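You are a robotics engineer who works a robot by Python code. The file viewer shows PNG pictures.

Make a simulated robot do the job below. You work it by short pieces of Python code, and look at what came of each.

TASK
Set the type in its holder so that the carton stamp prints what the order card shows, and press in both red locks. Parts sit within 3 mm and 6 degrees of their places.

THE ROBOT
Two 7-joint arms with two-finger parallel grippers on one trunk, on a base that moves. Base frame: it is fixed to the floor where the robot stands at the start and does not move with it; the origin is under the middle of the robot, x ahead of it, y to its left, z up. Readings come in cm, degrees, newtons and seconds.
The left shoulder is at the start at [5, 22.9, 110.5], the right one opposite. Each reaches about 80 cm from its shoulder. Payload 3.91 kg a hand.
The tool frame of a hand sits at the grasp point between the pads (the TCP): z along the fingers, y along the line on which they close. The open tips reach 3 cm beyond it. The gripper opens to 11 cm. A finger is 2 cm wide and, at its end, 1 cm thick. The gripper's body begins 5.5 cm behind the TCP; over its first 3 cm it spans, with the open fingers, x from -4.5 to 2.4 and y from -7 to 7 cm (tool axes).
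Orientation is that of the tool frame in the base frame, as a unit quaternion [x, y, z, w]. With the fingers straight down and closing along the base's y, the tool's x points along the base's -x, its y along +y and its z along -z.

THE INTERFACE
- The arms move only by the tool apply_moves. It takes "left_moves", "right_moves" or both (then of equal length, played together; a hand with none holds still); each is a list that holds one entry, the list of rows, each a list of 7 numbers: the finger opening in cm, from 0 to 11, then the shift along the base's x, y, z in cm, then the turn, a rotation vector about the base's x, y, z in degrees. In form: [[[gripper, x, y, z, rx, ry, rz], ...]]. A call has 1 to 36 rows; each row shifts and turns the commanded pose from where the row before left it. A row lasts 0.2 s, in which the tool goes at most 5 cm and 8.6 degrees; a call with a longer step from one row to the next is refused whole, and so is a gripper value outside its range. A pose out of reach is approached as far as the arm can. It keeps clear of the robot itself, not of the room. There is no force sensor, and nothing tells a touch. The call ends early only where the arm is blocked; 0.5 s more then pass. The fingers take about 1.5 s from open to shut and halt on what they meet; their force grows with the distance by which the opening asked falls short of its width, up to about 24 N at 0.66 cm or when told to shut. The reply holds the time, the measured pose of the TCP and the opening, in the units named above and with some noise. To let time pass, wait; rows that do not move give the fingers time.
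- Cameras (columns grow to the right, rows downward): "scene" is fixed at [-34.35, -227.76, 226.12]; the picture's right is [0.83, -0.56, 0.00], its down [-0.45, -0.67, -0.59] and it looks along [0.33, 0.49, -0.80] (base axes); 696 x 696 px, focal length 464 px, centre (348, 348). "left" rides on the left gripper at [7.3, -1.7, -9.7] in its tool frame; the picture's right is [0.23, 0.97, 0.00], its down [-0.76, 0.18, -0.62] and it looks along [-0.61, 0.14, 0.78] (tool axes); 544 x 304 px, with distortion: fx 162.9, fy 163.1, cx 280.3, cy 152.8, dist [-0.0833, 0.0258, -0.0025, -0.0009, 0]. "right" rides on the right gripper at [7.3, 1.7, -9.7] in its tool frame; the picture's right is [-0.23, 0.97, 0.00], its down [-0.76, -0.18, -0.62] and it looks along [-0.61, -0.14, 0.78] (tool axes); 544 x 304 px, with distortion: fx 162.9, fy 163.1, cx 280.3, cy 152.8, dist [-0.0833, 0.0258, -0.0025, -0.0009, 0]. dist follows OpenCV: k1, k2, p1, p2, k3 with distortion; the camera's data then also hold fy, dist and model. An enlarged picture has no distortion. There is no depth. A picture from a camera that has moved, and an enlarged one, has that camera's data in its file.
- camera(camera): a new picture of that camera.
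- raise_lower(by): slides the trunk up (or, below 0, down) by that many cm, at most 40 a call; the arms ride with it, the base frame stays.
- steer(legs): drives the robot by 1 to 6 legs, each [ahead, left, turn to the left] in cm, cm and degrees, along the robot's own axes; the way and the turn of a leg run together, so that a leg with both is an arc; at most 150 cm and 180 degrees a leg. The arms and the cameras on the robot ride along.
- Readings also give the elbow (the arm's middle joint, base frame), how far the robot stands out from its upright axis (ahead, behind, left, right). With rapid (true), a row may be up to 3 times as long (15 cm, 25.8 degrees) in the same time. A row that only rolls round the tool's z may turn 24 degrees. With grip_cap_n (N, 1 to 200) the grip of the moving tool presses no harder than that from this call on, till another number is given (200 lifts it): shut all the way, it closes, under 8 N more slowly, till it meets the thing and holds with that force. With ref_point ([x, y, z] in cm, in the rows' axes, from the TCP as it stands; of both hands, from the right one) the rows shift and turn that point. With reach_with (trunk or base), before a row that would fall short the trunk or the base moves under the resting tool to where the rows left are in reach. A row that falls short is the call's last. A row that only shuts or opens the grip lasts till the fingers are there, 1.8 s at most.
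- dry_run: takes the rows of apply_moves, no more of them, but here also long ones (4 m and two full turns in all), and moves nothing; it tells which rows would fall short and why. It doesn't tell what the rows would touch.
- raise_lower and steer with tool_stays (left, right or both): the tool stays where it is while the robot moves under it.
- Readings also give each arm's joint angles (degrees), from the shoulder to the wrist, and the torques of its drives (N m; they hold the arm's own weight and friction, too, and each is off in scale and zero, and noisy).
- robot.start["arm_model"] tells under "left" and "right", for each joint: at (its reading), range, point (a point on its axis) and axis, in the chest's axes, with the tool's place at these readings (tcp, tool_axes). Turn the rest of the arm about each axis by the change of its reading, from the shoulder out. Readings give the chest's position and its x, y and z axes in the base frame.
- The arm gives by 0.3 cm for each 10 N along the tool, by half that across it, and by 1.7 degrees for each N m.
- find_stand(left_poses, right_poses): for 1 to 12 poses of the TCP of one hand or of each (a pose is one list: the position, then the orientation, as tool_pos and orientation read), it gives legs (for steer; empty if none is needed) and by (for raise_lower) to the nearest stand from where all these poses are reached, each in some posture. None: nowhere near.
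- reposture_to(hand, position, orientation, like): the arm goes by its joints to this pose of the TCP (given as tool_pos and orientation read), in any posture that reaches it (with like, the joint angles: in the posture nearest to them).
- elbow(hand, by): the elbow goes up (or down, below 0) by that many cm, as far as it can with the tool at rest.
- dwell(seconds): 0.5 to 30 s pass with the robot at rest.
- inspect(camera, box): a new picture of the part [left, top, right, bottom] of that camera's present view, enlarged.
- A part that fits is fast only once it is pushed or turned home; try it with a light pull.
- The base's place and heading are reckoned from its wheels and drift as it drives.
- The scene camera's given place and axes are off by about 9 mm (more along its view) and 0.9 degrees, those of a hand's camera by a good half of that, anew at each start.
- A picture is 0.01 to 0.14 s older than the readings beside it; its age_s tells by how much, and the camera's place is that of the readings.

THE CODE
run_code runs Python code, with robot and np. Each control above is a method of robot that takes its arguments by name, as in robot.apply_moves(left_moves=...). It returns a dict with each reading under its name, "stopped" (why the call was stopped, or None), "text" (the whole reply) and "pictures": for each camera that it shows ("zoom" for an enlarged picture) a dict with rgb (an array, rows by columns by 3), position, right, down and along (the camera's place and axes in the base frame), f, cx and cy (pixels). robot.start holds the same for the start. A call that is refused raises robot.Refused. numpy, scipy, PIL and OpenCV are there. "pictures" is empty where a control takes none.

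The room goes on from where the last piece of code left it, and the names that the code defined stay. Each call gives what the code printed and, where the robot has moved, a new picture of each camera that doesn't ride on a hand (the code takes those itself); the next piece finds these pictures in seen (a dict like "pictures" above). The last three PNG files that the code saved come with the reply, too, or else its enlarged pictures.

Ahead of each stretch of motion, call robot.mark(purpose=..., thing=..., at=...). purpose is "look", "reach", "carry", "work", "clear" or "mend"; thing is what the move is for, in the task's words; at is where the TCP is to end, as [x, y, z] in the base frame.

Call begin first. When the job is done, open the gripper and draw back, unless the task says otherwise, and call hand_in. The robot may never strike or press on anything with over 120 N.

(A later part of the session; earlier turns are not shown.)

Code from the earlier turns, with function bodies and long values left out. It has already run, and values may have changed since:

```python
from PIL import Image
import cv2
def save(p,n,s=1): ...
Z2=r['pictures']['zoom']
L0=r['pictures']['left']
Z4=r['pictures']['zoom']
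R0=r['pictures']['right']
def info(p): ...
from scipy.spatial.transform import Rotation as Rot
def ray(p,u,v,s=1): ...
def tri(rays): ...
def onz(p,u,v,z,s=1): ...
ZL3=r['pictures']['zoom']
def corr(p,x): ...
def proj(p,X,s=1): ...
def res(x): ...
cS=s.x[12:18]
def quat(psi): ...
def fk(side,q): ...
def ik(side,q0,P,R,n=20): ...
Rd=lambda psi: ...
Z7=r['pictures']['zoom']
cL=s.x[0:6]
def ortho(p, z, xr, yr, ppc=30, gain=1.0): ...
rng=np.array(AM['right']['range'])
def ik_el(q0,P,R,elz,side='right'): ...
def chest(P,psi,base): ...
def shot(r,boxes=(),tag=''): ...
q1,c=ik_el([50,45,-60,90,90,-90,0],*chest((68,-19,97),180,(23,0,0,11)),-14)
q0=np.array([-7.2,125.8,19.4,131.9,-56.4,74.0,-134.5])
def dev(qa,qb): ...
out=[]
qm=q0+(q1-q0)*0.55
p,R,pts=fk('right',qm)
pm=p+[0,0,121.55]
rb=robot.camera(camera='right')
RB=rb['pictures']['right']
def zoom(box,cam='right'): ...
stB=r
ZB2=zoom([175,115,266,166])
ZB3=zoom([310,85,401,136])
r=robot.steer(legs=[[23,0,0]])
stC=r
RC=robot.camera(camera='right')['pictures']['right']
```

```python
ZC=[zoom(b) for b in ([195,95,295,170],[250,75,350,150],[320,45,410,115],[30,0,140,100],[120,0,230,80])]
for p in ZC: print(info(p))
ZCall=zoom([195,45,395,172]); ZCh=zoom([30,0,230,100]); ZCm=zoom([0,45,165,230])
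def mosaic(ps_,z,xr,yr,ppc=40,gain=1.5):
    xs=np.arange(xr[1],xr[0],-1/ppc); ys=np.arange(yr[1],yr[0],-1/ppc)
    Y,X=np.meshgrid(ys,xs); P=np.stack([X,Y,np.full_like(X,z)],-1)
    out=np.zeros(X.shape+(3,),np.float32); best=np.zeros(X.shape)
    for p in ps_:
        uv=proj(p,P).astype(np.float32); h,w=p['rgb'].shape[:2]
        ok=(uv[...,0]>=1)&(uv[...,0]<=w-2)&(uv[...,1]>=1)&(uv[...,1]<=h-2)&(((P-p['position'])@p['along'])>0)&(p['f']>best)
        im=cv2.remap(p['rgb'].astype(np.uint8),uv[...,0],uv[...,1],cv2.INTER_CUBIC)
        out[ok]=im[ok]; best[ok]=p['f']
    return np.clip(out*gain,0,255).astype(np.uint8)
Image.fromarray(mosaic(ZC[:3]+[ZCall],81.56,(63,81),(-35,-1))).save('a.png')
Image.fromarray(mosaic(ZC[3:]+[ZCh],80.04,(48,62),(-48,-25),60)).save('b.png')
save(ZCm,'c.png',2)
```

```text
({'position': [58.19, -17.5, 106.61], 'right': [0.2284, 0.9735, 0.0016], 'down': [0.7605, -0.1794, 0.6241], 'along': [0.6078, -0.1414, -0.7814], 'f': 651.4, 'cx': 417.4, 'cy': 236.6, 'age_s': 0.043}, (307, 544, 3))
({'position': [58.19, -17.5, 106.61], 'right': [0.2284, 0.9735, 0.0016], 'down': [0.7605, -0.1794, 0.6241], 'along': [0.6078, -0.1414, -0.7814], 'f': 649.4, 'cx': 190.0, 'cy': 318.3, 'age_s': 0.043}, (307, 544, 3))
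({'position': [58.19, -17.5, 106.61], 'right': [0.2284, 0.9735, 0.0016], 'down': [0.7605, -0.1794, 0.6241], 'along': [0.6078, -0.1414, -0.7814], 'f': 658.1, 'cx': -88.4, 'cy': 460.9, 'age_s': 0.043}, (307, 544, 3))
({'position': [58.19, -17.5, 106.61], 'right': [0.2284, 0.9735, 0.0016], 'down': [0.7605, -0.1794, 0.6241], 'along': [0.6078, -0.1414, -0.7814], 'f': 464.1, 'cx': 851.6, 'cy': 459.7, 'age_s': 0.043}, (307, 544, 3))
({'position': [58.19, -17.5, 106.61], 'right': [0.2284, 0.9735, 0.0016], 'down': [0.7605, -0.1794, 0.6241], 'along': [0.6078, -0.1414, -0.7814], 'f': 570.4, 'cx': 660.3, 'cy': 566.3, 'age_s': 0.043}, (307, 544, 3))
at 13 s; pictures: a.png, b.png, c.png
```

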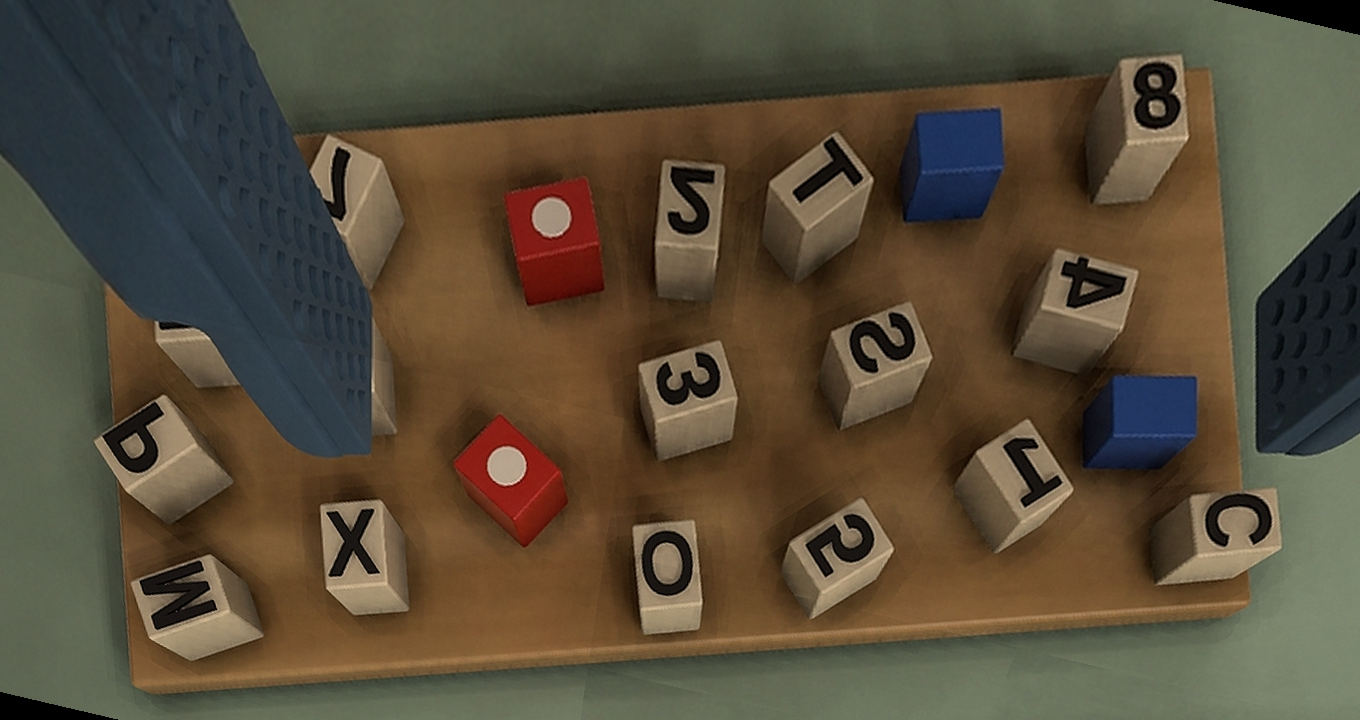

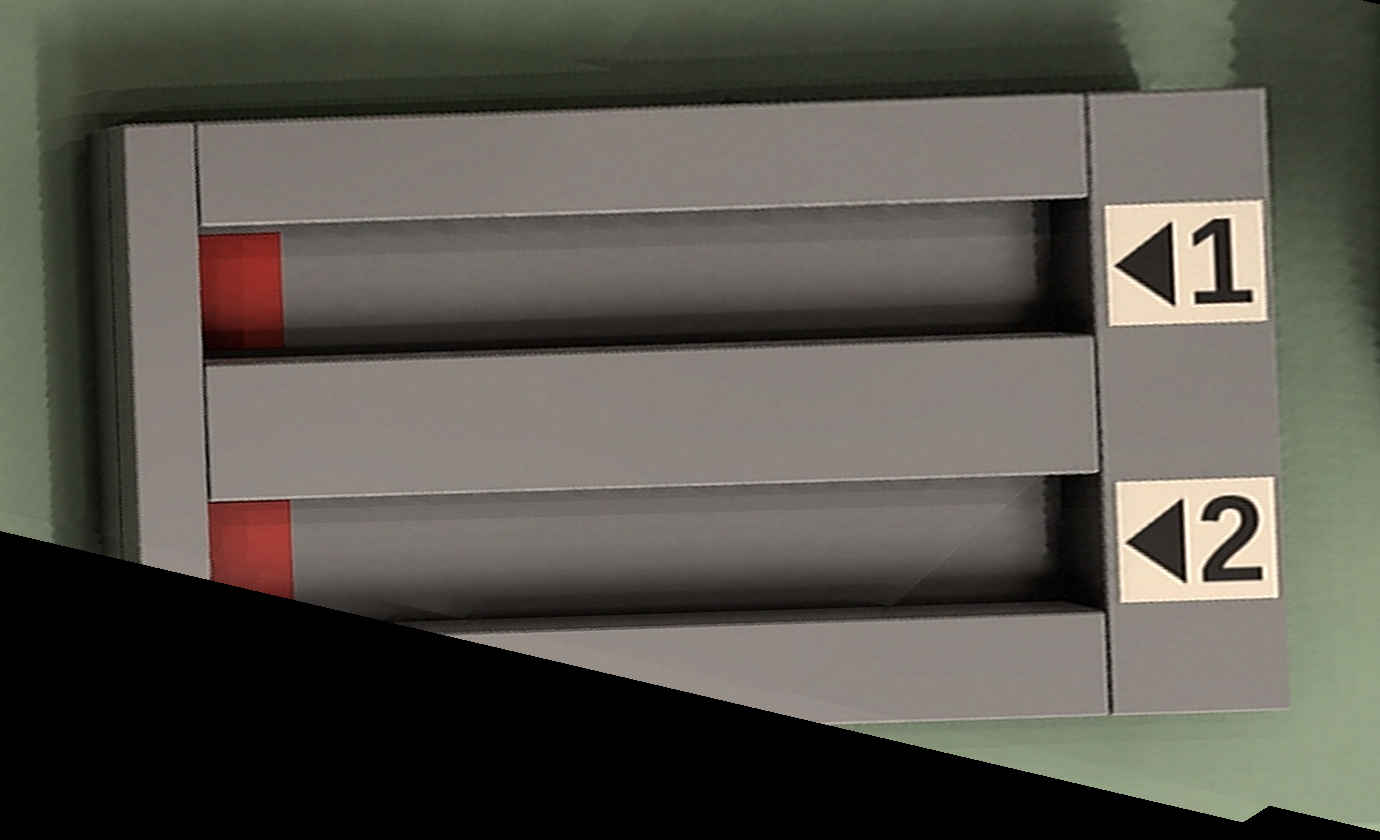

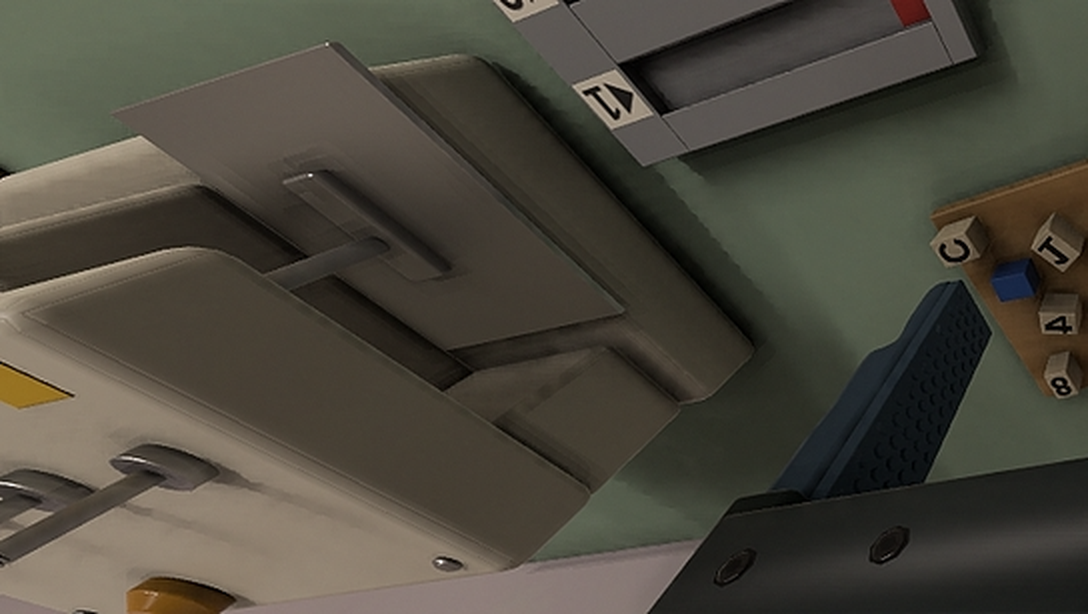

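```python
def px2xy(u,v): return np.array([81-v/40,-1-u/40])
B0={k:px2xy(*v) for k,v in dict(M=(178,594),P=(142,441),X=(352,540),r1=(506,465),r2=(551,217),two=(692,201),T=(827,174),b2=(958,141),eight=(1155,94),three=(686,380),S=(883,345),four=(1094,287),b3=(1155,408),one=(1027,470),five=(840,545),O=(666,562),C=(1236,520)).items()}
def zoom_at(p_full,X,w=91,cam='right'):
    u,v=proj(p_full,X); h=int(round(w*304/544))
    l=int(np.clip(u-w/2,0,544-w)); t=int(np.clip(v-h/2,0,304-h))
    return zoom([l,t,l+w,t+h],cam)
ZCb={k:zoom_at(RC,[*xy,81.56]) for k,xy in B0.items()}
from PIL import ImageDraw
def sheet(tiles,labels,n=6):
    h,w=tiles[0].shape[:2]; rows=(len(tiles)+n-1)//n
    im=Image.new('RGB',(n*w,rows*h))
    for i,t in enumerate(tiles):
        ti=Image.fromarray(t); ImageDraw.Draw(ti).text((3,3),labels[i],fill=(255,255,0)); im.paste(ti,((i%n)*w,(i//n)*h))
    return im
tiles=[mosaic([ZCb[k]],81.56,(xy[0]-1.7,xy[0]+1.7),(xy[1]-1.7,xy[1]+1.7),70)[:236,:236] for k,xy in B0.items()]
sheet(tiles,list(B0)).save('a.png')
save(ZCb['one'],'b.png',2)
```

```text
at 13 s; pictures: a.png, b.png
```

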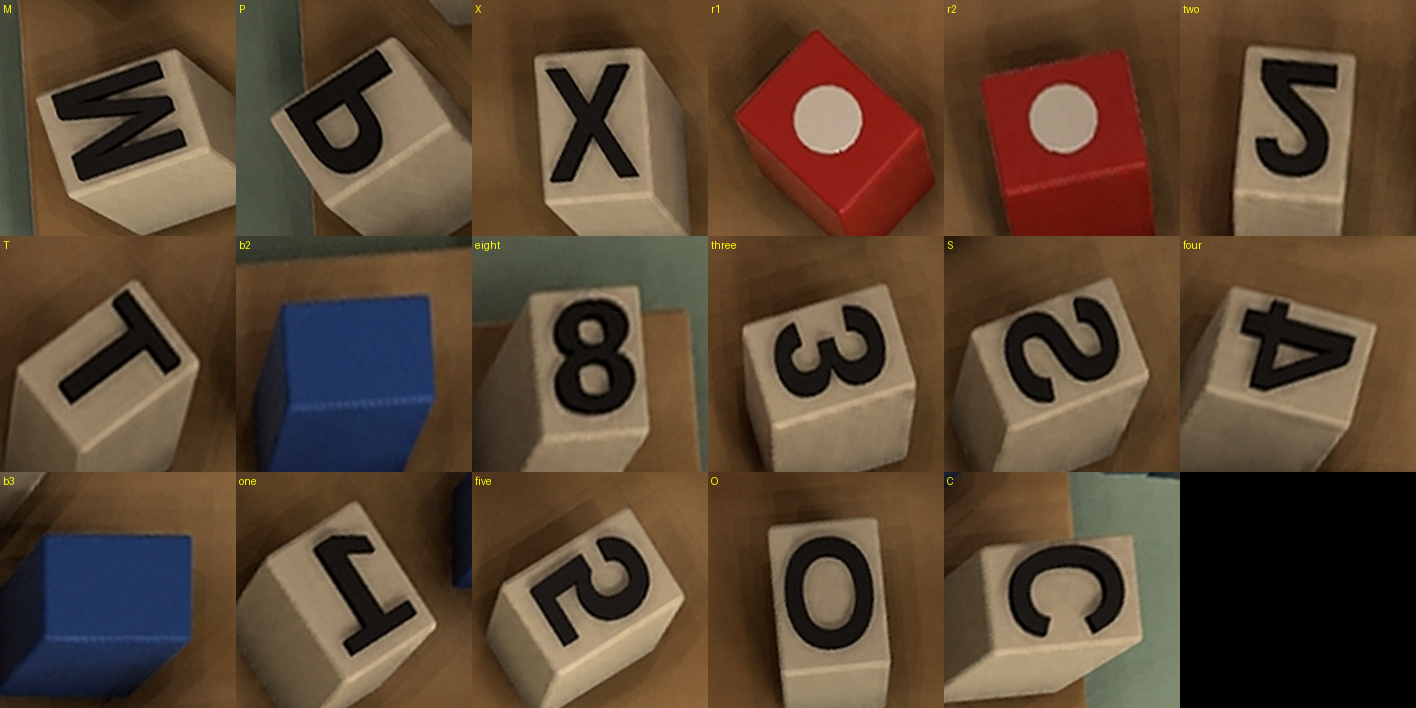

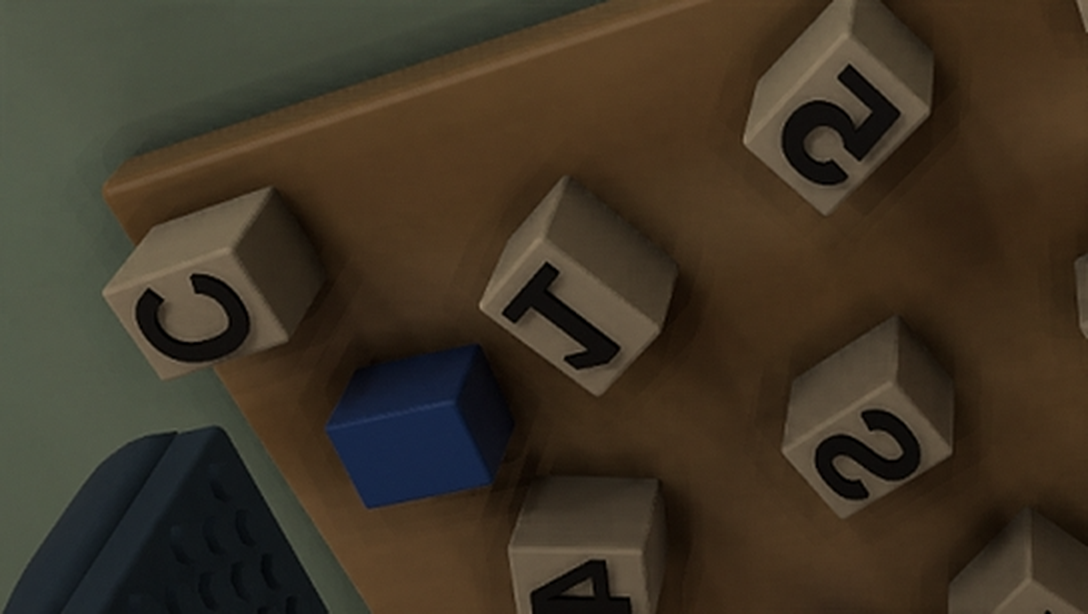

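```python
from scipy.interpolate import PchipInterpolator
CMD=dict(p=np.array([65.52,-19.02,96.99]),psi=180.0,g=11.0)
def psi_of(q):
    R=Rot.from_quat(q).as_matrix(); return np.degrees(np.arctan2(R[1,0],R[0,0]))%360
def rows_for(pts,vmax=3.2,wmax=8.0,nmin=2,start=None):
    """pts: list of (x,y,z,psi,grip) via points; smooth path with eased ends"""
    st=start or CMD
    W=np.array([[*st['p'],st['psi'],st['g']]]+[list(p) for p in pts],float)
    d=np.maximum(np.linalg.norm(np.diff(W[:,:3],axis=0),axis=1)/vmax,np.abs(np.diff(W[:,3]))/wmax); d=np.maximum(d,0.6)
    t=np.r_[0,np.cumsum(d)]; f=PchipInterpolator(t,W,axis=0) if len(W)>2 else (lambda u: W[0]+np.outer(u/t[-1],W[1]-W[0]))
    n=max(nmin,int(np.ceil(t[-1])))
    while True:
        w=np.minimum(np.minimum(np.arange(n)+1,n-np.arange(n))/2.0,1.0) if n>2 else np.ones(n)
        u=np.r_[0,np.cumsum(w)]/w.sum()*t[-1]; S=f(u); D=np.diff(S,axis=0)
        if np.linalg.norm(D[:,:3],axis=1).max()<=min(vmax*1.25,4.9) and np.abs(D[:,3]).max()<=8.55: break
        n+=1
    rows=[[float(np.clip(S[i+1,4],0,11)),*map(float,D[i,:3]),0.,0.,float(D[i,3])] for i in range(n)]
    return rows,W[-1]
ST={}
def run(rows,end,**kw):
    global ST
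    r=robot.apply_moves(right_moves=[rows],**kw); ST=r
    CMD['p']=np.array(end[:3],float); CMD['psi']=float(end[3]); CMD['g']=float(end[4])
    R=Rot.from_quat(r['right_orientation']).as_matrix()
    print('t',r['time_s'],'pos',r['right_tool_pos'],'err',(np.array(r['right_tool_pos'])-CMD['p']).round(2),'psi %.2f'%psi_of(r['right_orientation']),'tilt',np.degrees(R[:2,2]).round(2),'g',r['right_grip_width'],'q',r['right_joint angles'],'el',r['right_elbow'],'stop',r['stopped'])
    extra=[k for k in r if 'short' in k]
    if extra or r['stopped']: print(r['text'])
    return r
def go(pts,vmax=3.2,wmax=8.0,nmin=2,**kw):
    rows,end=rows_for(pts,vmax,wmax,nmin); return run(rows,end,**kw)
rows,end=rows_for([(73.5,-4.9,93,93,2.7)])
print(len(rows)); print(robot.dry_run(right_moves=[rows+[[2.7,0,0,-9.7,0,0,0]]])['text'])
import glob; print(glob.glob('/usr/share/fonts/**/*.ttf',recursive=True)[:20])
```

```text
12
every row is in reach
[]
at 13 s; pictures: scene
```

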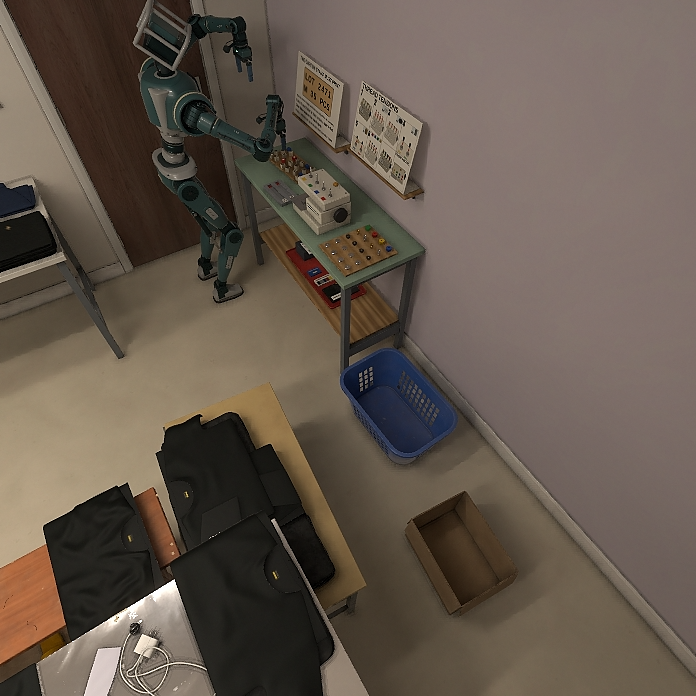

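```python
LC=robot.camera(camera='left')['pictures']['left']; save(LC,'a.png',2)
ZS1=zoom([245,85,325,165],'scene'); save(ZS1,'b.png',1.5)
ZLC=zoom([20,20,240,190],'left'); save(ZLC,'c.png',2)
ZCh2=[zoom_at(RC,X) for X in ([57.3,-44.2,80],[52.7,-44.3,80],[56.8,-29,80],[53.5,-29,80],[57,-36,80])]
```

```text
at 13 s; pictures: a.png, b.png, c.png
```

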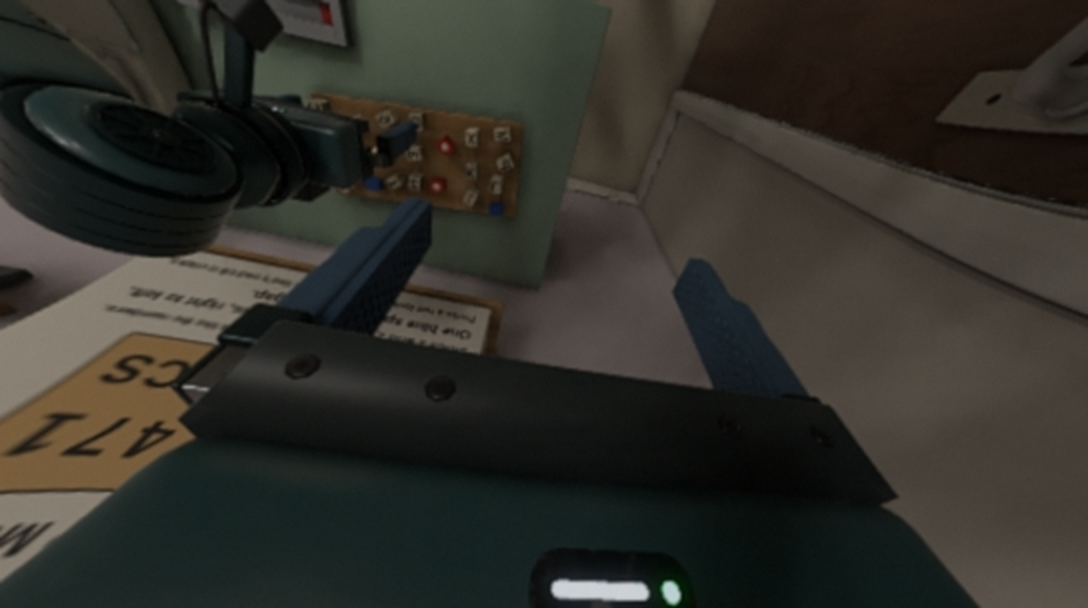

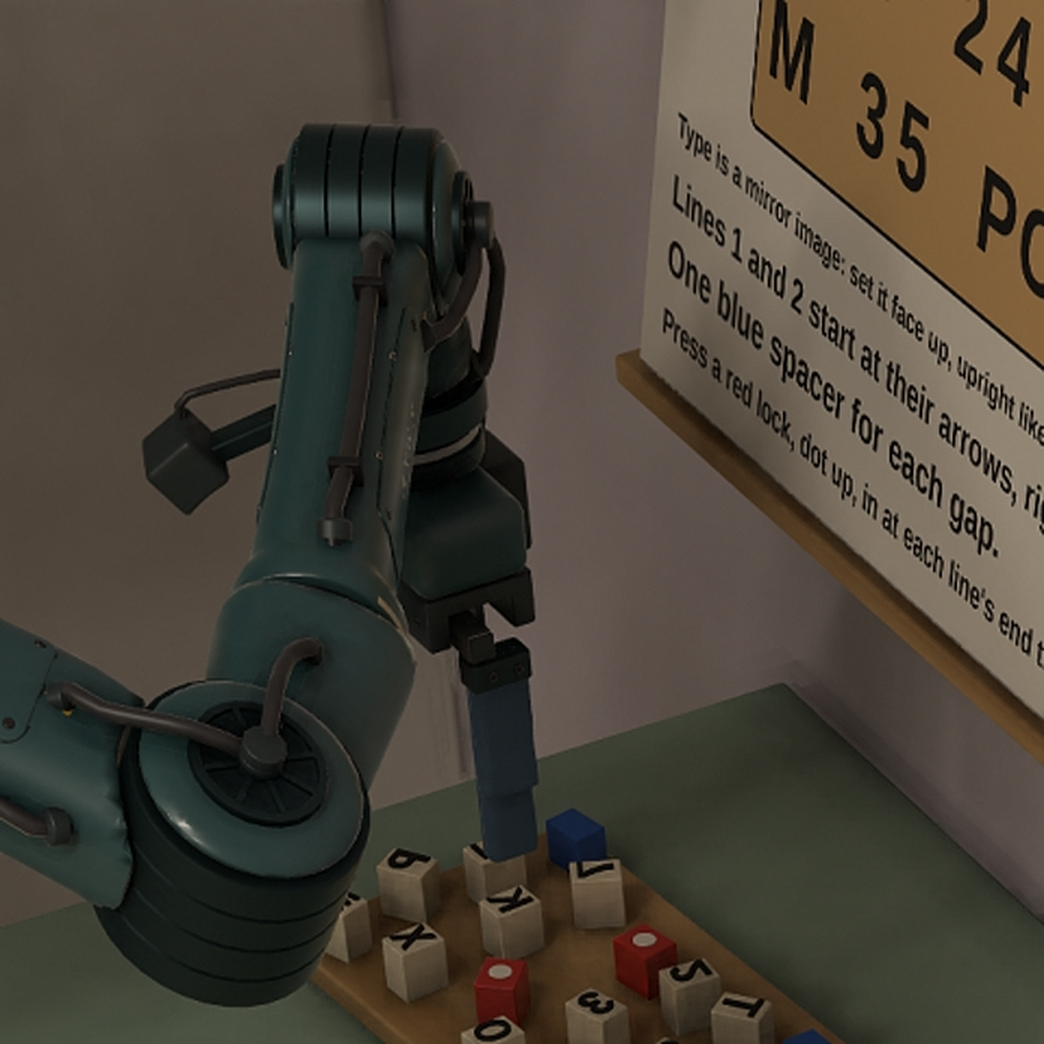

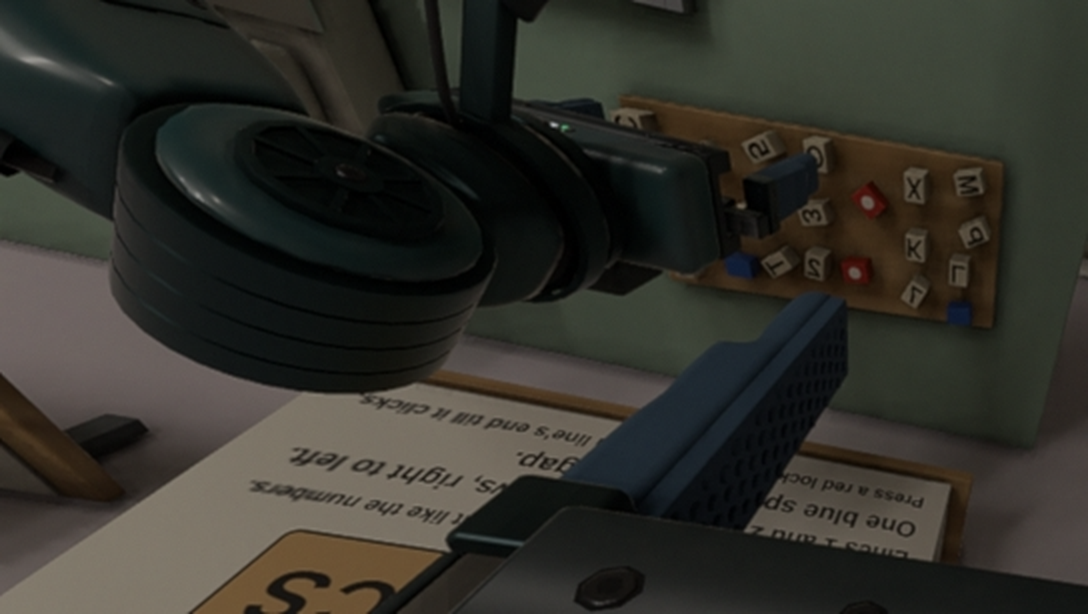

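```python
ZS1c=corr(ZS1,cS); ZLCc=corr(ZLC,cL)
print('shelf left corner',tri([ray(ZS1c,616,355,1.5),ray(ZLCc,971,479,2)]))
print('card left corner',tri([ray(ZS1c,640,359,1.5),ray(ZLCc,950,484,2)]))
print('card right corner',tri([ray(corr(Z7,cS),570,507,1.5),ray(ZLCc,308,392,2)]))
print('card top-left', [ (lambda o,d:(o+d*(-1.5-o[1])/d[1]).round(1))(*ray(corr(Z2,cS),150,35,1))])
tcp=np.array([65.52,-19.02,96.99])
print('proj tcp, wrist, cam',proj(ZS1c,tcp,1.5),proj(ZS1c,tcp+[0,0,19],1.5),proj(ZS1c,tcp+[-7.3,1.7,9.7],1.5),'px/cm',np.linalg.norm(proj(ZS1c,tcp+[0,0,19]+np.array(ZS1['right']),1.5)-proj(ZS1c,tcp+[0,0,19],1.5)))
for uv in [(142,440),(147,476),(188,514),(229,473),(180,407),(212,430)]:
    o,d=ray(ZS1c,*uv,1.5); print('cam body',(o+d*(-17.3-o[1])/d[1]-tcp).round(1))
print('screw',tri([ray(ZCm,446,564,2),ray(corr(Z7,cS),439,733,1.5)]))
print('head near-top corner',tri([ray(ZCm,10,312,2),ray(corr(ZL3,cL),207,350,2)]))
print('head near-top corner',tri([ray(ZCm,10,312,2),ray(corr(Z7,cS),190,808,1.5)]))
print('head far-top corner',tri([ray(ZCm,520,562,2),ray(corr(Z7,cS),445,716,1.5)]))
print('plate',tri([ray(ZCm,330,42,2),ray(corr(Z4,cS),724,697,1.5)]))
# gripper body edge in own camera, on plane tool x=2.4
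for uv in [(222,492),(906,410),(293,400),(822,320)]:
    o,d=ray(RC,*uv,2); print('body',(o+d*(tcp[0]-2.4-o[0])/d[0]-tcp).round(2))
for p_,uv,y in [(ZB2,(472,178),-5.505),(ZB2,(585,375),-5.505),(ZB3,(355,213),5.505),(ZB3,(354,452),5.505)]:
    t=np.array(stB['right_tool_pos']); o,d=ray(p_,*uv,2); print('tip on z=-3',(o+d*(t[2]-3-o[2])/d[2]-t).round(2))
```

```text
shelf left corner (array([83.60374278, -0.37773079, 97.96009672]), [0.04, 0.04])
card left corner (array([83.98201816, -1.92502183, 98.43003483]), [0.05, 0.05])
card right corner (array([ 83.58738299, -44.4845827 ,  99.52595681]), [0.95, 0.95])
card top-left [array([ 89.3,  -1.5, 127.6])]
proj tcp, wrist, cam [451.1944362  701.82272932] [400.19763793 209.56072163] [234.28618448 490.45328636] px/cm 27.09990317724581
cam body [-10.7   1.7  12.5]
cam body [-10.7   1.7  11.2]
cam body [-9.3  1.7  9.3]
cam body [-7.4  1.7 10.4]
cam body [-9.   1.7 13.3]
cam body [-7.9  1.7 12.1]
screw (array([ 70.86350561, -52.02428107,  95.19481347]), [0.14, 0.14])
head near-top corner (array([ 58.47786399, -50.67795968,  94.70687781]), [0.09, 0.09])
head near-top corner (array([ 58.35907976, -50.55268353,  94.76007576]), [0.16, 0.16])
head far-top corner (array([ 72.15937923, -50.36359341,  94.68585521]), [0.07, 0.07])
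plate (array([ 53.4378143 , -49.25853736,  83.99159784]), [0.17, 0.17])
body [-2.4  -6.51  7.23]
body [-2.4   5.47  7.17]
body [-2.4  -6.47  5.08]
body [-2.4   5.47  5.19]
tip on z=-3 [-1.44 -6.08 -3.  ]
tip on z=-3 [ 0.5  -6.07 -3.  ]
tip on z=-3 [-1.49  5.12 -3.  ]
tip on z=-3 [ 0.44  5.12 -3.  ]
at 13 s; pictures: none, as the robot has not moved
```

```python
robot.mark(purpose='reach',thing='type L',at=[74.0,-4.5,83.3])
r=go([(73.9,-4.4,93,93,2.7)]); stD=r
RD=robot.camera(camera='right')['pictures']['right']; save(RD,'a.png',2)
B0.update(L=np.array([73.7,-5.0]),K=np.array([72.3,-9.1]),seven=np.array([76.5,-9.0]),b1=np.array([77.6,-5.2]))
ZDb={k:zoom_at(RD,[B0[k][0]+.5,B0[k][1]+.5,81.56]) for k in ['M','P','X','L','K','seven','b1','r1','r2','O','three','two']}
ZDall=zoom([190,60,400,190]); save(ZDall,'b.png',2)
ZDf=zoom_at(RD,np.array(r['right_tool_pos'])+[0,0,-3]); save(ZDf,'c.png',2)
```

```text
t 16.1 pos [73.75, -4.39, 93.05] err [-0.15  0.01  0.05] psi 92.92 tilt [0. 0.] g 2.65 q [61.9, 8.8, -60.3, 68.9, 54.7, -100.5, 136.5] el [53.1, -25.85, 107.93] stop None
at 16 s; pictures: scene, a.png, b.png, c.png
```

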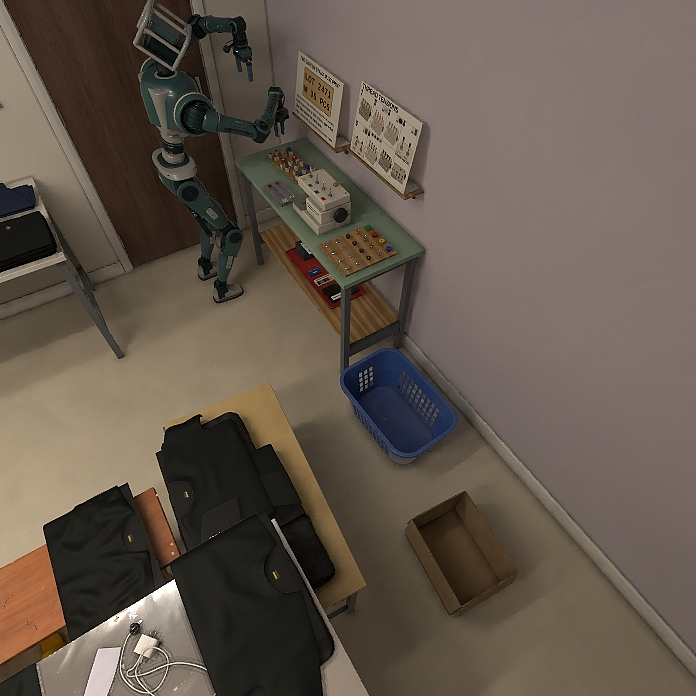

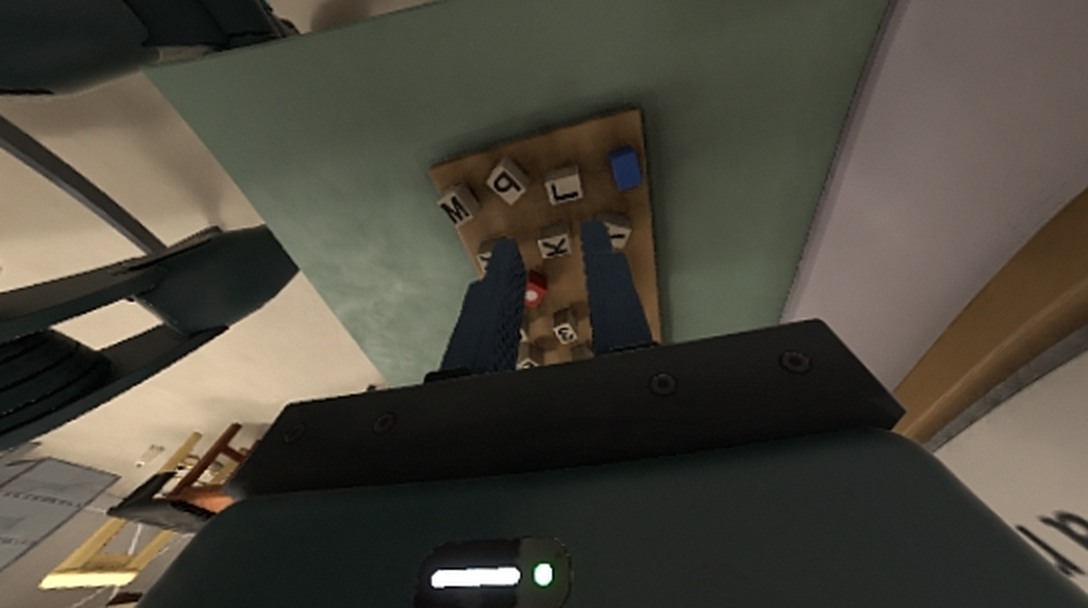

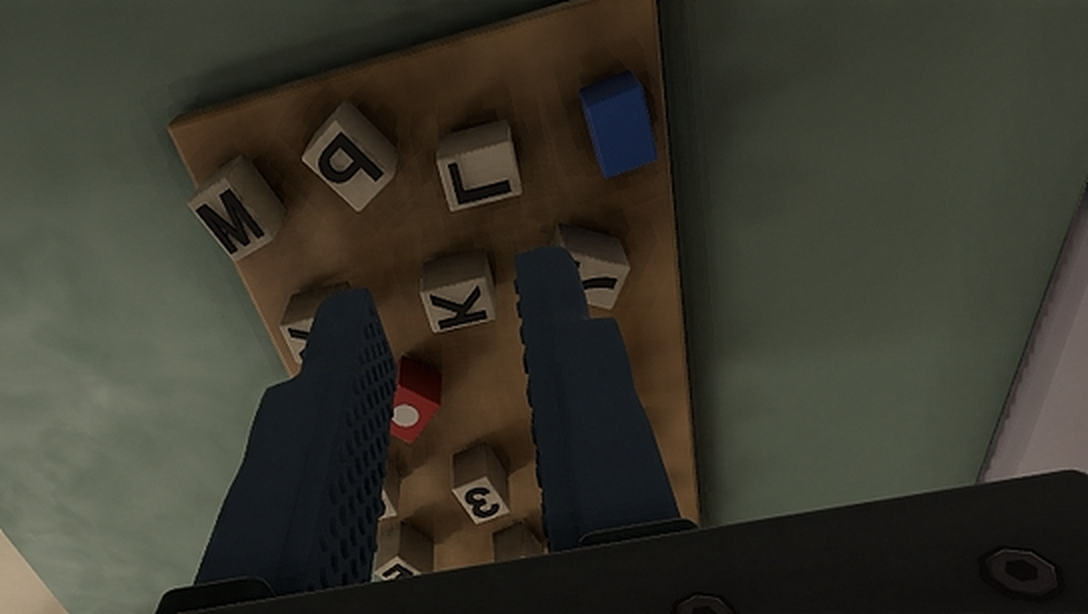

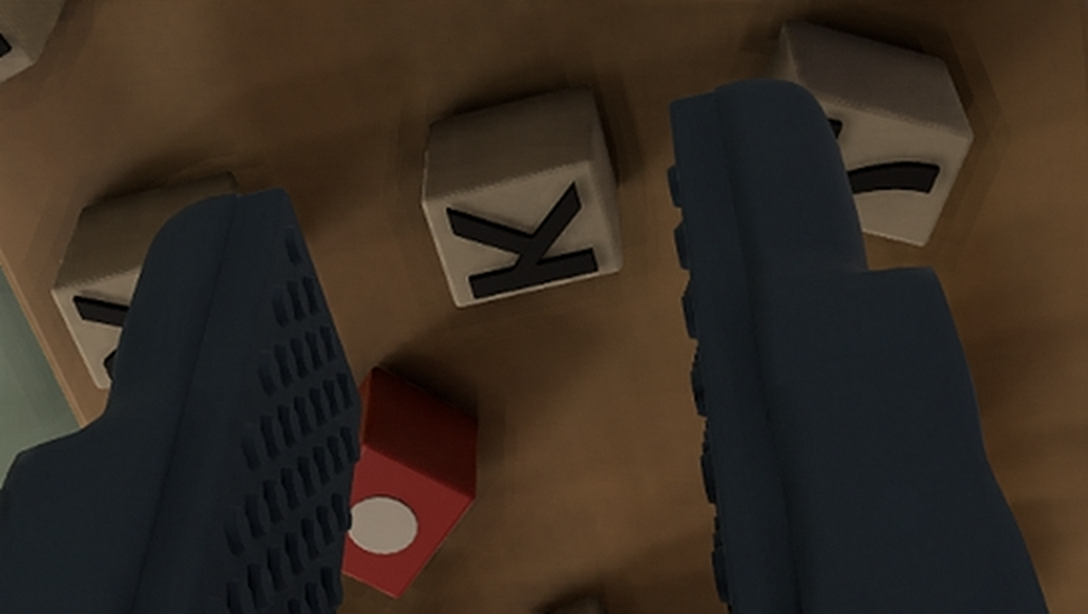

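```python
from scipy import ndimage as ndi
def axes(p): return np.array([p['right'],p['down'],p['along']],float).T
def fix(p,h=None,n=None):
    h=HE if h is None else h
    A=axes(p); U,_,Vt=np.linalg.svd(A); A=U@Vt
    pos=np.array(p['position'],float)+A@h[:3]; A=A@Rot.from_rotvec(np.radians(h[3:6])).as_matrix()
    if n is not None:
        Rn=Rot.from_rotvec(np.radians(n[3:6])).as_matrix(); c=np.array(p['position'],float)+axes(p)@TCPC
        pos=c+Rn@(pos-c)+n[:3]; A=Rn@A
    q=dict(p); q['position']=pos; q['right'],q['down'],q['along']=A.T; return q
# camera frame of TCP (nominal) and nominal mount
Rt=Rot.from_quat(stC['right_orientation']).as_matrix()
MOUNT=np.mean([Rot.from_quat(st['right_orientation']).as_matrix().T@axes(p) for st,p in((stC,RC),(stD,RD),(stB,RB),(robot.start,R0))],0)
MP=np.mean([Rot.from_quat(st['right_orientation']).as_matrix().T@(np.array(p['position'])-st['right_tool_pos']) for st,p in((stC,RC),(stD,RD),(stB,RB),(robot.start,R0))],0)
for st,p in((stC,RC),(stD,RD),(stB,RB),(robot.start,R0)): print((Rot.from_quat(st['right_orientation']).as_matrix().T@(np.array(p['position'])-st['right_tool_pos'])).round(3))
print(MOUNT.round(4),MP)
TCPC=-MOUNT.T@MP
def intool(p):
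    q=dict(p); q['position']=MP.copy(); q['right'],q['down'],q['along']=MOUNT.T; return q
def blob(p,xy,z,kind='dark',rad=1.3,ppc=100):
    im=ortho(p,z,(xy[0]-rad,xy[0]+rad),(xy[1]-rad,xy[1]+rad),ppc).astype(float)
    g=im.mean(2) if kind=='dark' else -im[...,1]
    n=g.shape[0]; yy,xx=np.mgrid[:g.shape[0],:g.shape[1]]; rr=np.hypot(yy-n/2,xx-n/2)/ppc
    lo,hi=np.percentile(g[rr<.75],[8,88]); m=g<lo+(hi-lo)*0.45
    m=ndi.binary_opening(m,iterations=2)
    lab,k=ndi.label(m); sc=[((lab==i+1)&(rr<.7)).sum() for i in range(k)]; mm=lab==np.argmax(sc)+1
    cy,cx=ndi.center_of_mass(mm); X=np.array([xy[0]+rad-cy/ppc,xy[1]+rad-cx/ppc,z])
    vis=np.clip(im*1.6,0,255).astype(np.uint8); vis[mm^ndi.binary_erosion(mm)]=(0,255,0)
    return X,mm.sum()/ppc**2,vis
HE=np.r_[MOUNT.T@np.array([-.47,.48,0]),0,0,0]
OBS=[];tiles=[];labs=[]
for v,Z,keys in(('C',ZCb,['M','P','X','three','r1','r2','O','two','T','S','four','one','five','C','eight']),('D',ZDb,['M','P','L','K','three','r1'])):
    for k in keys:
        pf=fix(Z[k]); X,ar,vis=blob(pf,B0[k]+[.47,.48],81.56,'light' if k[0]=='r' else 'dark')
        OBS.append((k,v,Z[k],proj(pf,X))); tiles.append(vis[:260,:260]); labs.append(v+k); print(v,k,X.round(2),round(ar,3))
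sheet(tiles,labs,6).save('a.png')
```

```text
[ 7.33  1.52 -9.62]
[ 7.283  1.703 -9.73 ]
[ 7.281  1.461 -9.648]
[ 7.224  1.775 -9.666]
[[-2.272e-01 -7.610e-01 -6.077e-01]
 [ 9.738e-01 -1.780e-01 -1.412e-01]
 [-7.000e-04 -6.239e-01  7.815e-01]] [ 7.2792633   1.61460404 -9.66599414]
C M [66.6  -4.97 81.56] 1.577
C P [70.5  -3.9  81.56] 1.248
C X [67.92 -9.31 81.56] 0.991
C three [ 71.95 -17.74  81.56] 1.035
C r1 [ 69.84 -13.18  81.56] 0.742
C r2 [ 76.06 -14.3   81.56] 0.742
C O [ 67.4  -17.19  81.56] 1.066
C two [ 76.5  -17.78  81.56] 1.106
C T [ 77.19 -21.23  81.56] 0.898
C S [ 72.95 -22.56  81.56] 1.212
C four [ 74.41 -27.77  81.56] 1.139
C one [ 69.72 -26.25  81.56] 0.92
C five [ 67.89 -21.55  81.56] 1.136
C C [ 68.55 -31.46  81.56] 1.046
C eight [ 79.09 -29.42  81.56] 1.326
D M [66.97 -4.67 81.56] 1.715
D P [70.89 -3.56 81.56] 1.263
D L [74.39 -4.96 81.56] 0.869
D K [73.19 -8.81 81.56] 1.222
D three [ 72.39 -17.44  81.56] 1.217
D r1 [ 70.45 -12.67  81.56] 0.722
at 16 s; pictures: a.png
```

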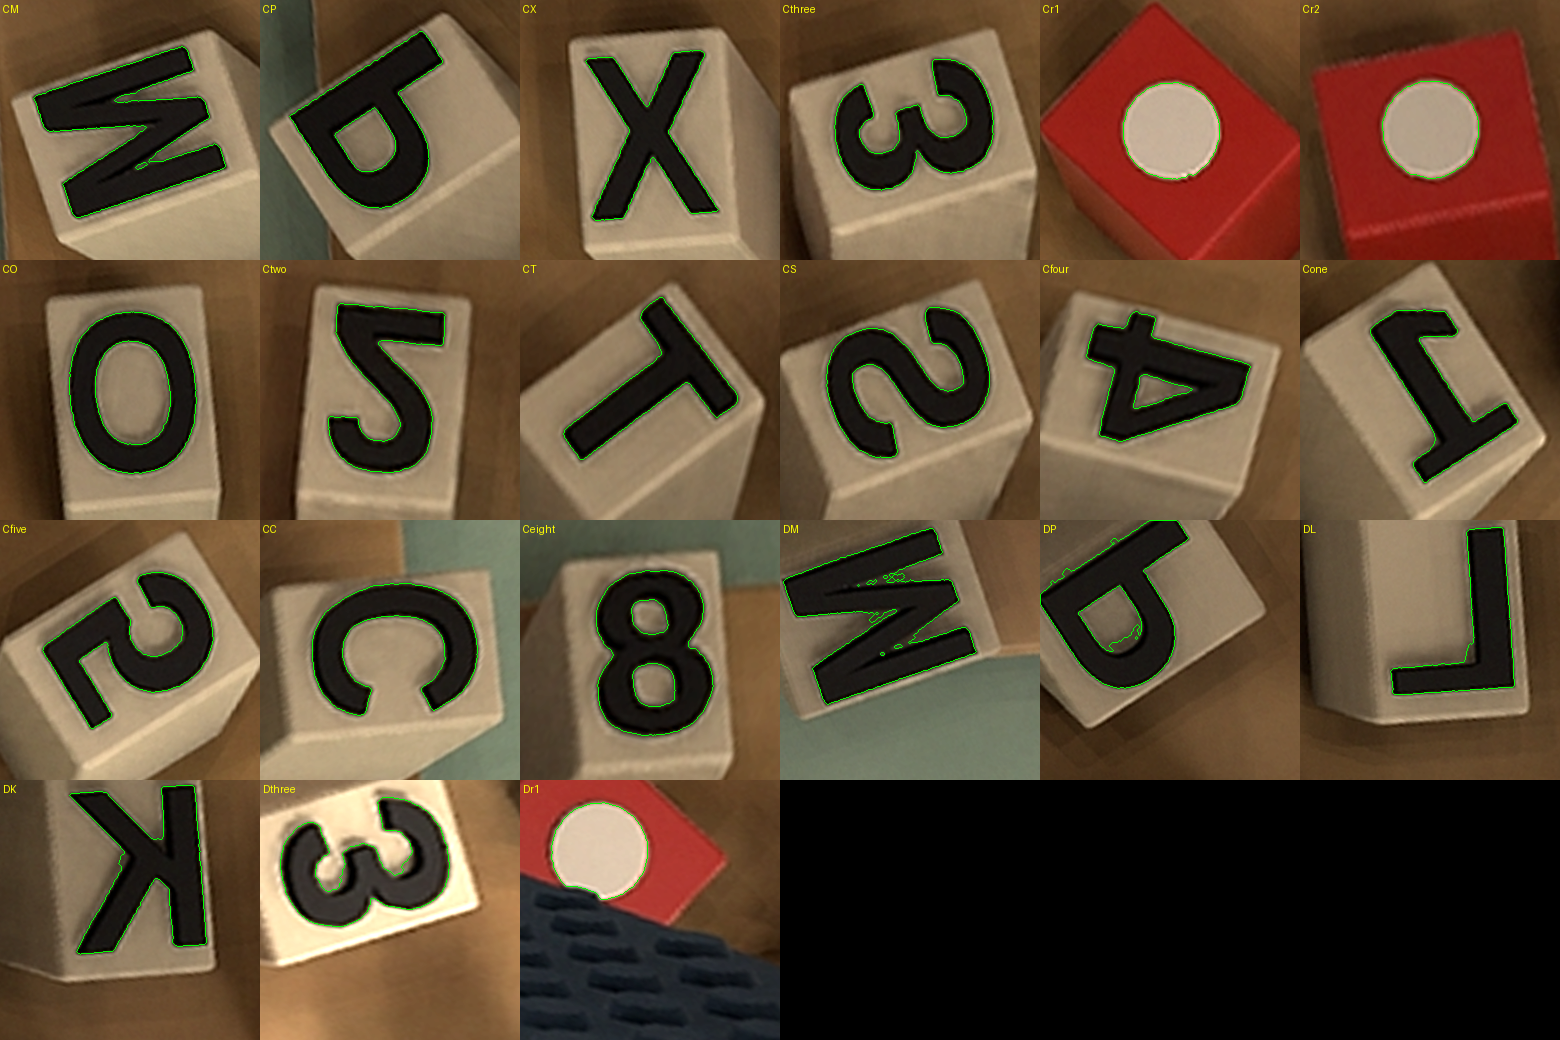

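```python
LD=robot.camera(camera='left')['pictures']['left']
print(info(LC));print(info(LD)); print(info(L0))
for st in (robot.start,stB,stC,stD): print(st['left_tool_pos'],st['left_orientation'],st['chest position'],st['left_elbow'],st['robot x, y, heading'])
print(info(RD)); print(stD['right_tool_pos'],stD['right_orientation'])
for st,p in((stC,RC),(stD,RD),(stB,RB),(robot.start,R0)):
    print(np.degrees(Rot.from_matrix(Rot.from_quat(st['right_orientation']).as_matrix().T@axes(p)@MOUNT.T).as_rotvec()).round(3))
print(robot.camera(camera='right')['text'])
```

```text
({'position': [54.67, 1.23, 132.88], 'right': [-0.2288, 0.9735, -0.0001], 'down': [0.7614, 0.1791, 0.6231], 'along': [0.6066, 0.1425, -0.7822], 'f': 162.9, 'cx': 280.3, 'cy': 152.8, 'fy': 163.1, 'dist': [-0.0833, 0.0258, -0.0025, -0.0009, 0.0], 'model': 'radial', 'age_s': 0.045}, (304, 544, 3))
({'position': [54.66, 1.22, 132.88], 'right': [-0.2287, 0.9735, -0.0], 'down': [0.7614, 0.1789, 0.6232], 'along': [0.6067, 0.1425, -0.7821], 'f': 162.9, 'cx': 280.3, 'cy': 152.8, 'fy': 163.1, 'dist': [-0.0833, 0.0258, -0.0025, -0.0009, 0.0], 'model': 'radial', 'age_s': 0.022}, (304, 544, 3))
({'position': [34.21, 1.09, 121.88], 'right': [-0.2301, 0.9732, -0.0018], 'down': [0.7605, 0.181, 0.6236], 'along': [0.6072, 0.1421, -0.7817], 'f': 162.9, 'cx': 280.3, 'cy': 152.8, 'fy': 163.1, 'dist': [-0.0833, 0.0258, -0.0025, -0.0009, 0.0], 'model': 'radial', 'age_s': 0.046}, (304, 544, 3))
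[41.57, 2.94, 112.15] [0.0, 1.0, -0.001, 0.0] [-0.04, 0.04, 110.5] [31.73, 30.33, 124.34] [0.05, 0.27, -0.2]
[41.61, 2.87, 123.31] [0.0, 1.0, -0.001, 0.0] [0.06, -0.03, 121.5] [31.76, 30.76, 135.32] [0.05, 0.27, -0.2]
[62.07, 2.98, 123.26] [0.0, 1.0, -0.001, 0.0] [20.49, 0.11, 121.53] [52.18, 30.69, 135.32] [20.36, -0.06, 0.2]
[62.07, 2.97, 123.26] [0.0, 1.0, -0.001, 0.0] [20.45, 0.18, 121.37] [52.18, 30.69, 135.32] [20.36, -0.06, 0.2]
({'position': [75.08, 2.97, 102.78], 'right': [0.9841, -0.1776, 0.0002], 'down': [-0.1391, -0.7698, 0.623], 'along': [-0.1105, -0.6132, -0.7821], 'f': 162.9, 'cx': 280.3, 'cy': 152.8, 'fy': 163.1, 'dist': [-0.0833, 0.0258, -0.0025, -0.0009, 0.0], 'model': 'radial', 'age_s': 0.02}, (304, 544, 3))
[73.75, -4.39, 93.05] [0.689, 0.725, 0.0, 0.0]
[-0.045 -0.02   0.072]
[0.013 0.07  0.015]
[-0.054 -0.018 -0.001]
[ 0.086 -0.033 -0.086]
taken
at 16 s; pictures: none, as the robot has not moved
```

```python
from scipy.optimize import minimize
def sample(p,P):
    uv=proj(p,P).astype(np.float32); sh=uv.shape[:-1]
    if 'fl' not in p: p['fl']=cv2.GaussianBlur(p['rgb'].astype(np.float32),(0,0),0.6)
    uv=uv.reshape(-1,2)
    return np.stack([ndi.map_coordinates(p['fl'][...,c],[uv[:,1],uv[:,0]],order=1,mode='nearest') for c in range(3)],-1).reshape(sh+(3,))
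def rect_pts(x,y,a,L,W):
    u=np.array([np.cos(np.radians(a)),np.sin(np.radians(a))]); v=np.array([-u[1],u[0]]); c=np.array([x,y])
    return np.array([c+u*L/2+v*W/2,c+u*L/2-v*W/2,c-u*L/2-v*W/2,c-u*L/2+v*W/2])
def rect_score(p,prm,z,glyph=True,d=0.025,edges=(0,1,2,3)):
    C=rect_pts(*prm); t=np.linspace(.08,.92,24)[:,None]; sc=0; Pi=[];Po=[]
    for i in edges:
        a,b=C[i],C[(i+1)%4]; e=(b-a)/np.linalg.norm(b-a); n=np.array([-e[1],e[0]]); Q=a+(b-a)*t
        Pi.append(Q-n*d);Po.append(Q+n*d)
    P=np.concatenate(Pi+Po); v=sample(p,np.c_[P,np.full(len(P),z)]); vi,vo=v[:len(P)//2],v[len(P)//2:]
    g=np.abs(np.log(vi+8)-np.log(vo+8)).mean(1)
    if glyph: g=g*(np.minimum(vi.max(1),vo.max(1))>p.get('dk',42))
    return np.sqrt(g+1e-4).mean()
def fit_rect(p,xy,a,z,L=2.05,W=1.56,free=False,rad=.3,glyph=True,edges=(0,1,2,3)):
    best=None
    for dx in np.arange(-rad,rad+.01,.06):
        for dy in np.arange(-rad,rad+.01,.06):
            s_=rect_score(p,(xy[0]+dx,xy[1]+dy,a,L,W),z,glyph,.05,edges)
            if best is None or s_>best[0]: best=(s_,xy[0]+dx,xy[1]+dy)
    x0=np.array([best[1],best[2],a/50]+([L,W] if free else []))
    f=lambda x:-rect_score(p,(x[0],x[1],x[2]*50,*(x[3:] if free else (L,W))),z,glyph,.025,edges)
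    r_=minimize(f,x0,method='Nelder-Mead',options=dict(initial_simplex=np.vstack([x0,x0+np.eye(len(x0))*.04]),xatol=1e-3,fatol=1e-5))
    x=r_.x; return np.array([x[0],x[1],x[2]*50,*(x[3:] if free else (L,W))]),-r_.fun
def tile(p,prm,z,rad=1.6,ppc=80,gain=1.6,extra=()):
    im=ortho(p,z,(prm[0]-rad,prm[0]+rad),(prm[1]-rad,prm[1]+rad),ppc,gain)[:int(2*rad*ppc),:int(2*rad*ppc)].copy()
    for col,q in [((0,255,0),prm)]+[((255,0,255),e) for e in extra]:
        C=rect_pts(*q); uv=np.c_[(prm[1]+rad-C[:,1])*ppc,(prm[0]+rad-C[:,0])*ppc]
        cv2.polylines(im,[(uv*16).astype(np.int32)],True,col,1,cv2.LINE_AA,4)
    return im
A0=dict(M=108,P=121,X=4,three=106,r1=44,r2=100,O=4,two=175,T=-54,S=110,four=-104,one=33,five=121,C=94,eight=4,b2=94,b3=90,L=3,K=3,seven=150,b1=100)
FIT={};tiles=[];labs=[]
for v,Z,keys,off in(('C',ZCb,['M','P','X','three','r1','r2','O','two','T','S','four','one','five','C','eight','b2','b3'],(.47,.48)),('D',ZDb,['M','P','L','K','three','b1'],(.85,.7))):
    for k in keys:
        pf=fix(Z[k]); xy=B0[k]+off
        if v=='D' and k in('L','K'): xy=dict(L=(74.55,-4.72),K=(73.17,-8.7))[k]
        prm,sc=fit_rect(pf,xy,A0[k],81.5,free=True,glyph=k[0] not in 'rb'); FIT[v,k]=(Z[k],pf,prm)
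        tiles.append(tile(pf,prm,81.5)); labs.append(v+k); print(v,k,prm.round(2),round(sc,2))
sheet(tiles,labs,6).save('a.png')
```

```text
C M [ 66.71  -4.9  108.69   2.06   1.55] 0.44
C P [ 70.5   -4.07 123.74   2.15   1.52] 0.44
C X [67.93 -9.33  4.29  2.06  1.56] 0.61
C three [ 71.98 -17.71 106.94   2.17   1.57] 0.6
C r1 [ 69.65 -12.94  46.61   2.06   1.59] 0.39
C r2 [ 76.1  -14.28 101.56   2.09   1.65] 0.44
C O [ 67.41 -17.2    5.68   2.06   1.57] 0.68
C two [ 76.46 -17.77 175.06   2.05   1.59] 0.61
C T [ 76.95 -20.98 -52.64   2.     1.58] 0.57
C S [ 72.92 -22.65 111.28   2.01   1.57] 0.43
C four [  74.29  -27.77 -104.88    2.15    1.55] 0.53
C one [ 69.77 -26.14  33.26   2.08   1.59] 0.58
C five [ 67.86 -21.56 122.12   2.16   1.58] 0.55
C C [ 68.43 -31.34  94.35   2.     1.56] 0.38
C eight [ 79.1  -29.4    4.54   2.03   1.57] 0.46
C b2 [ 78.02 -24.55  93.69   2.08   1.55] 0.46
C b3 [ 71.34 -29.4   89.87   2.09   1.53] 0.5
D M [ 66.94  -4.66 109.18   2.16   1.5 ] 0.49
D P [ 70.88  -3.81 122.83   2.05   1.49] 0.53
D L [74.49 -4.69  4.31  2.05  1.55] 0.59
D K [73.1  -8.65  4.27  2.02  1.56] 0.59
D three [ 72.41 -17.38 106.97   2.16   1.52] 0.65
D b1 [ 78.66  -4.22 101.24   2.1    1.65] 0.58
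at 16 s; pictures: a.png
```

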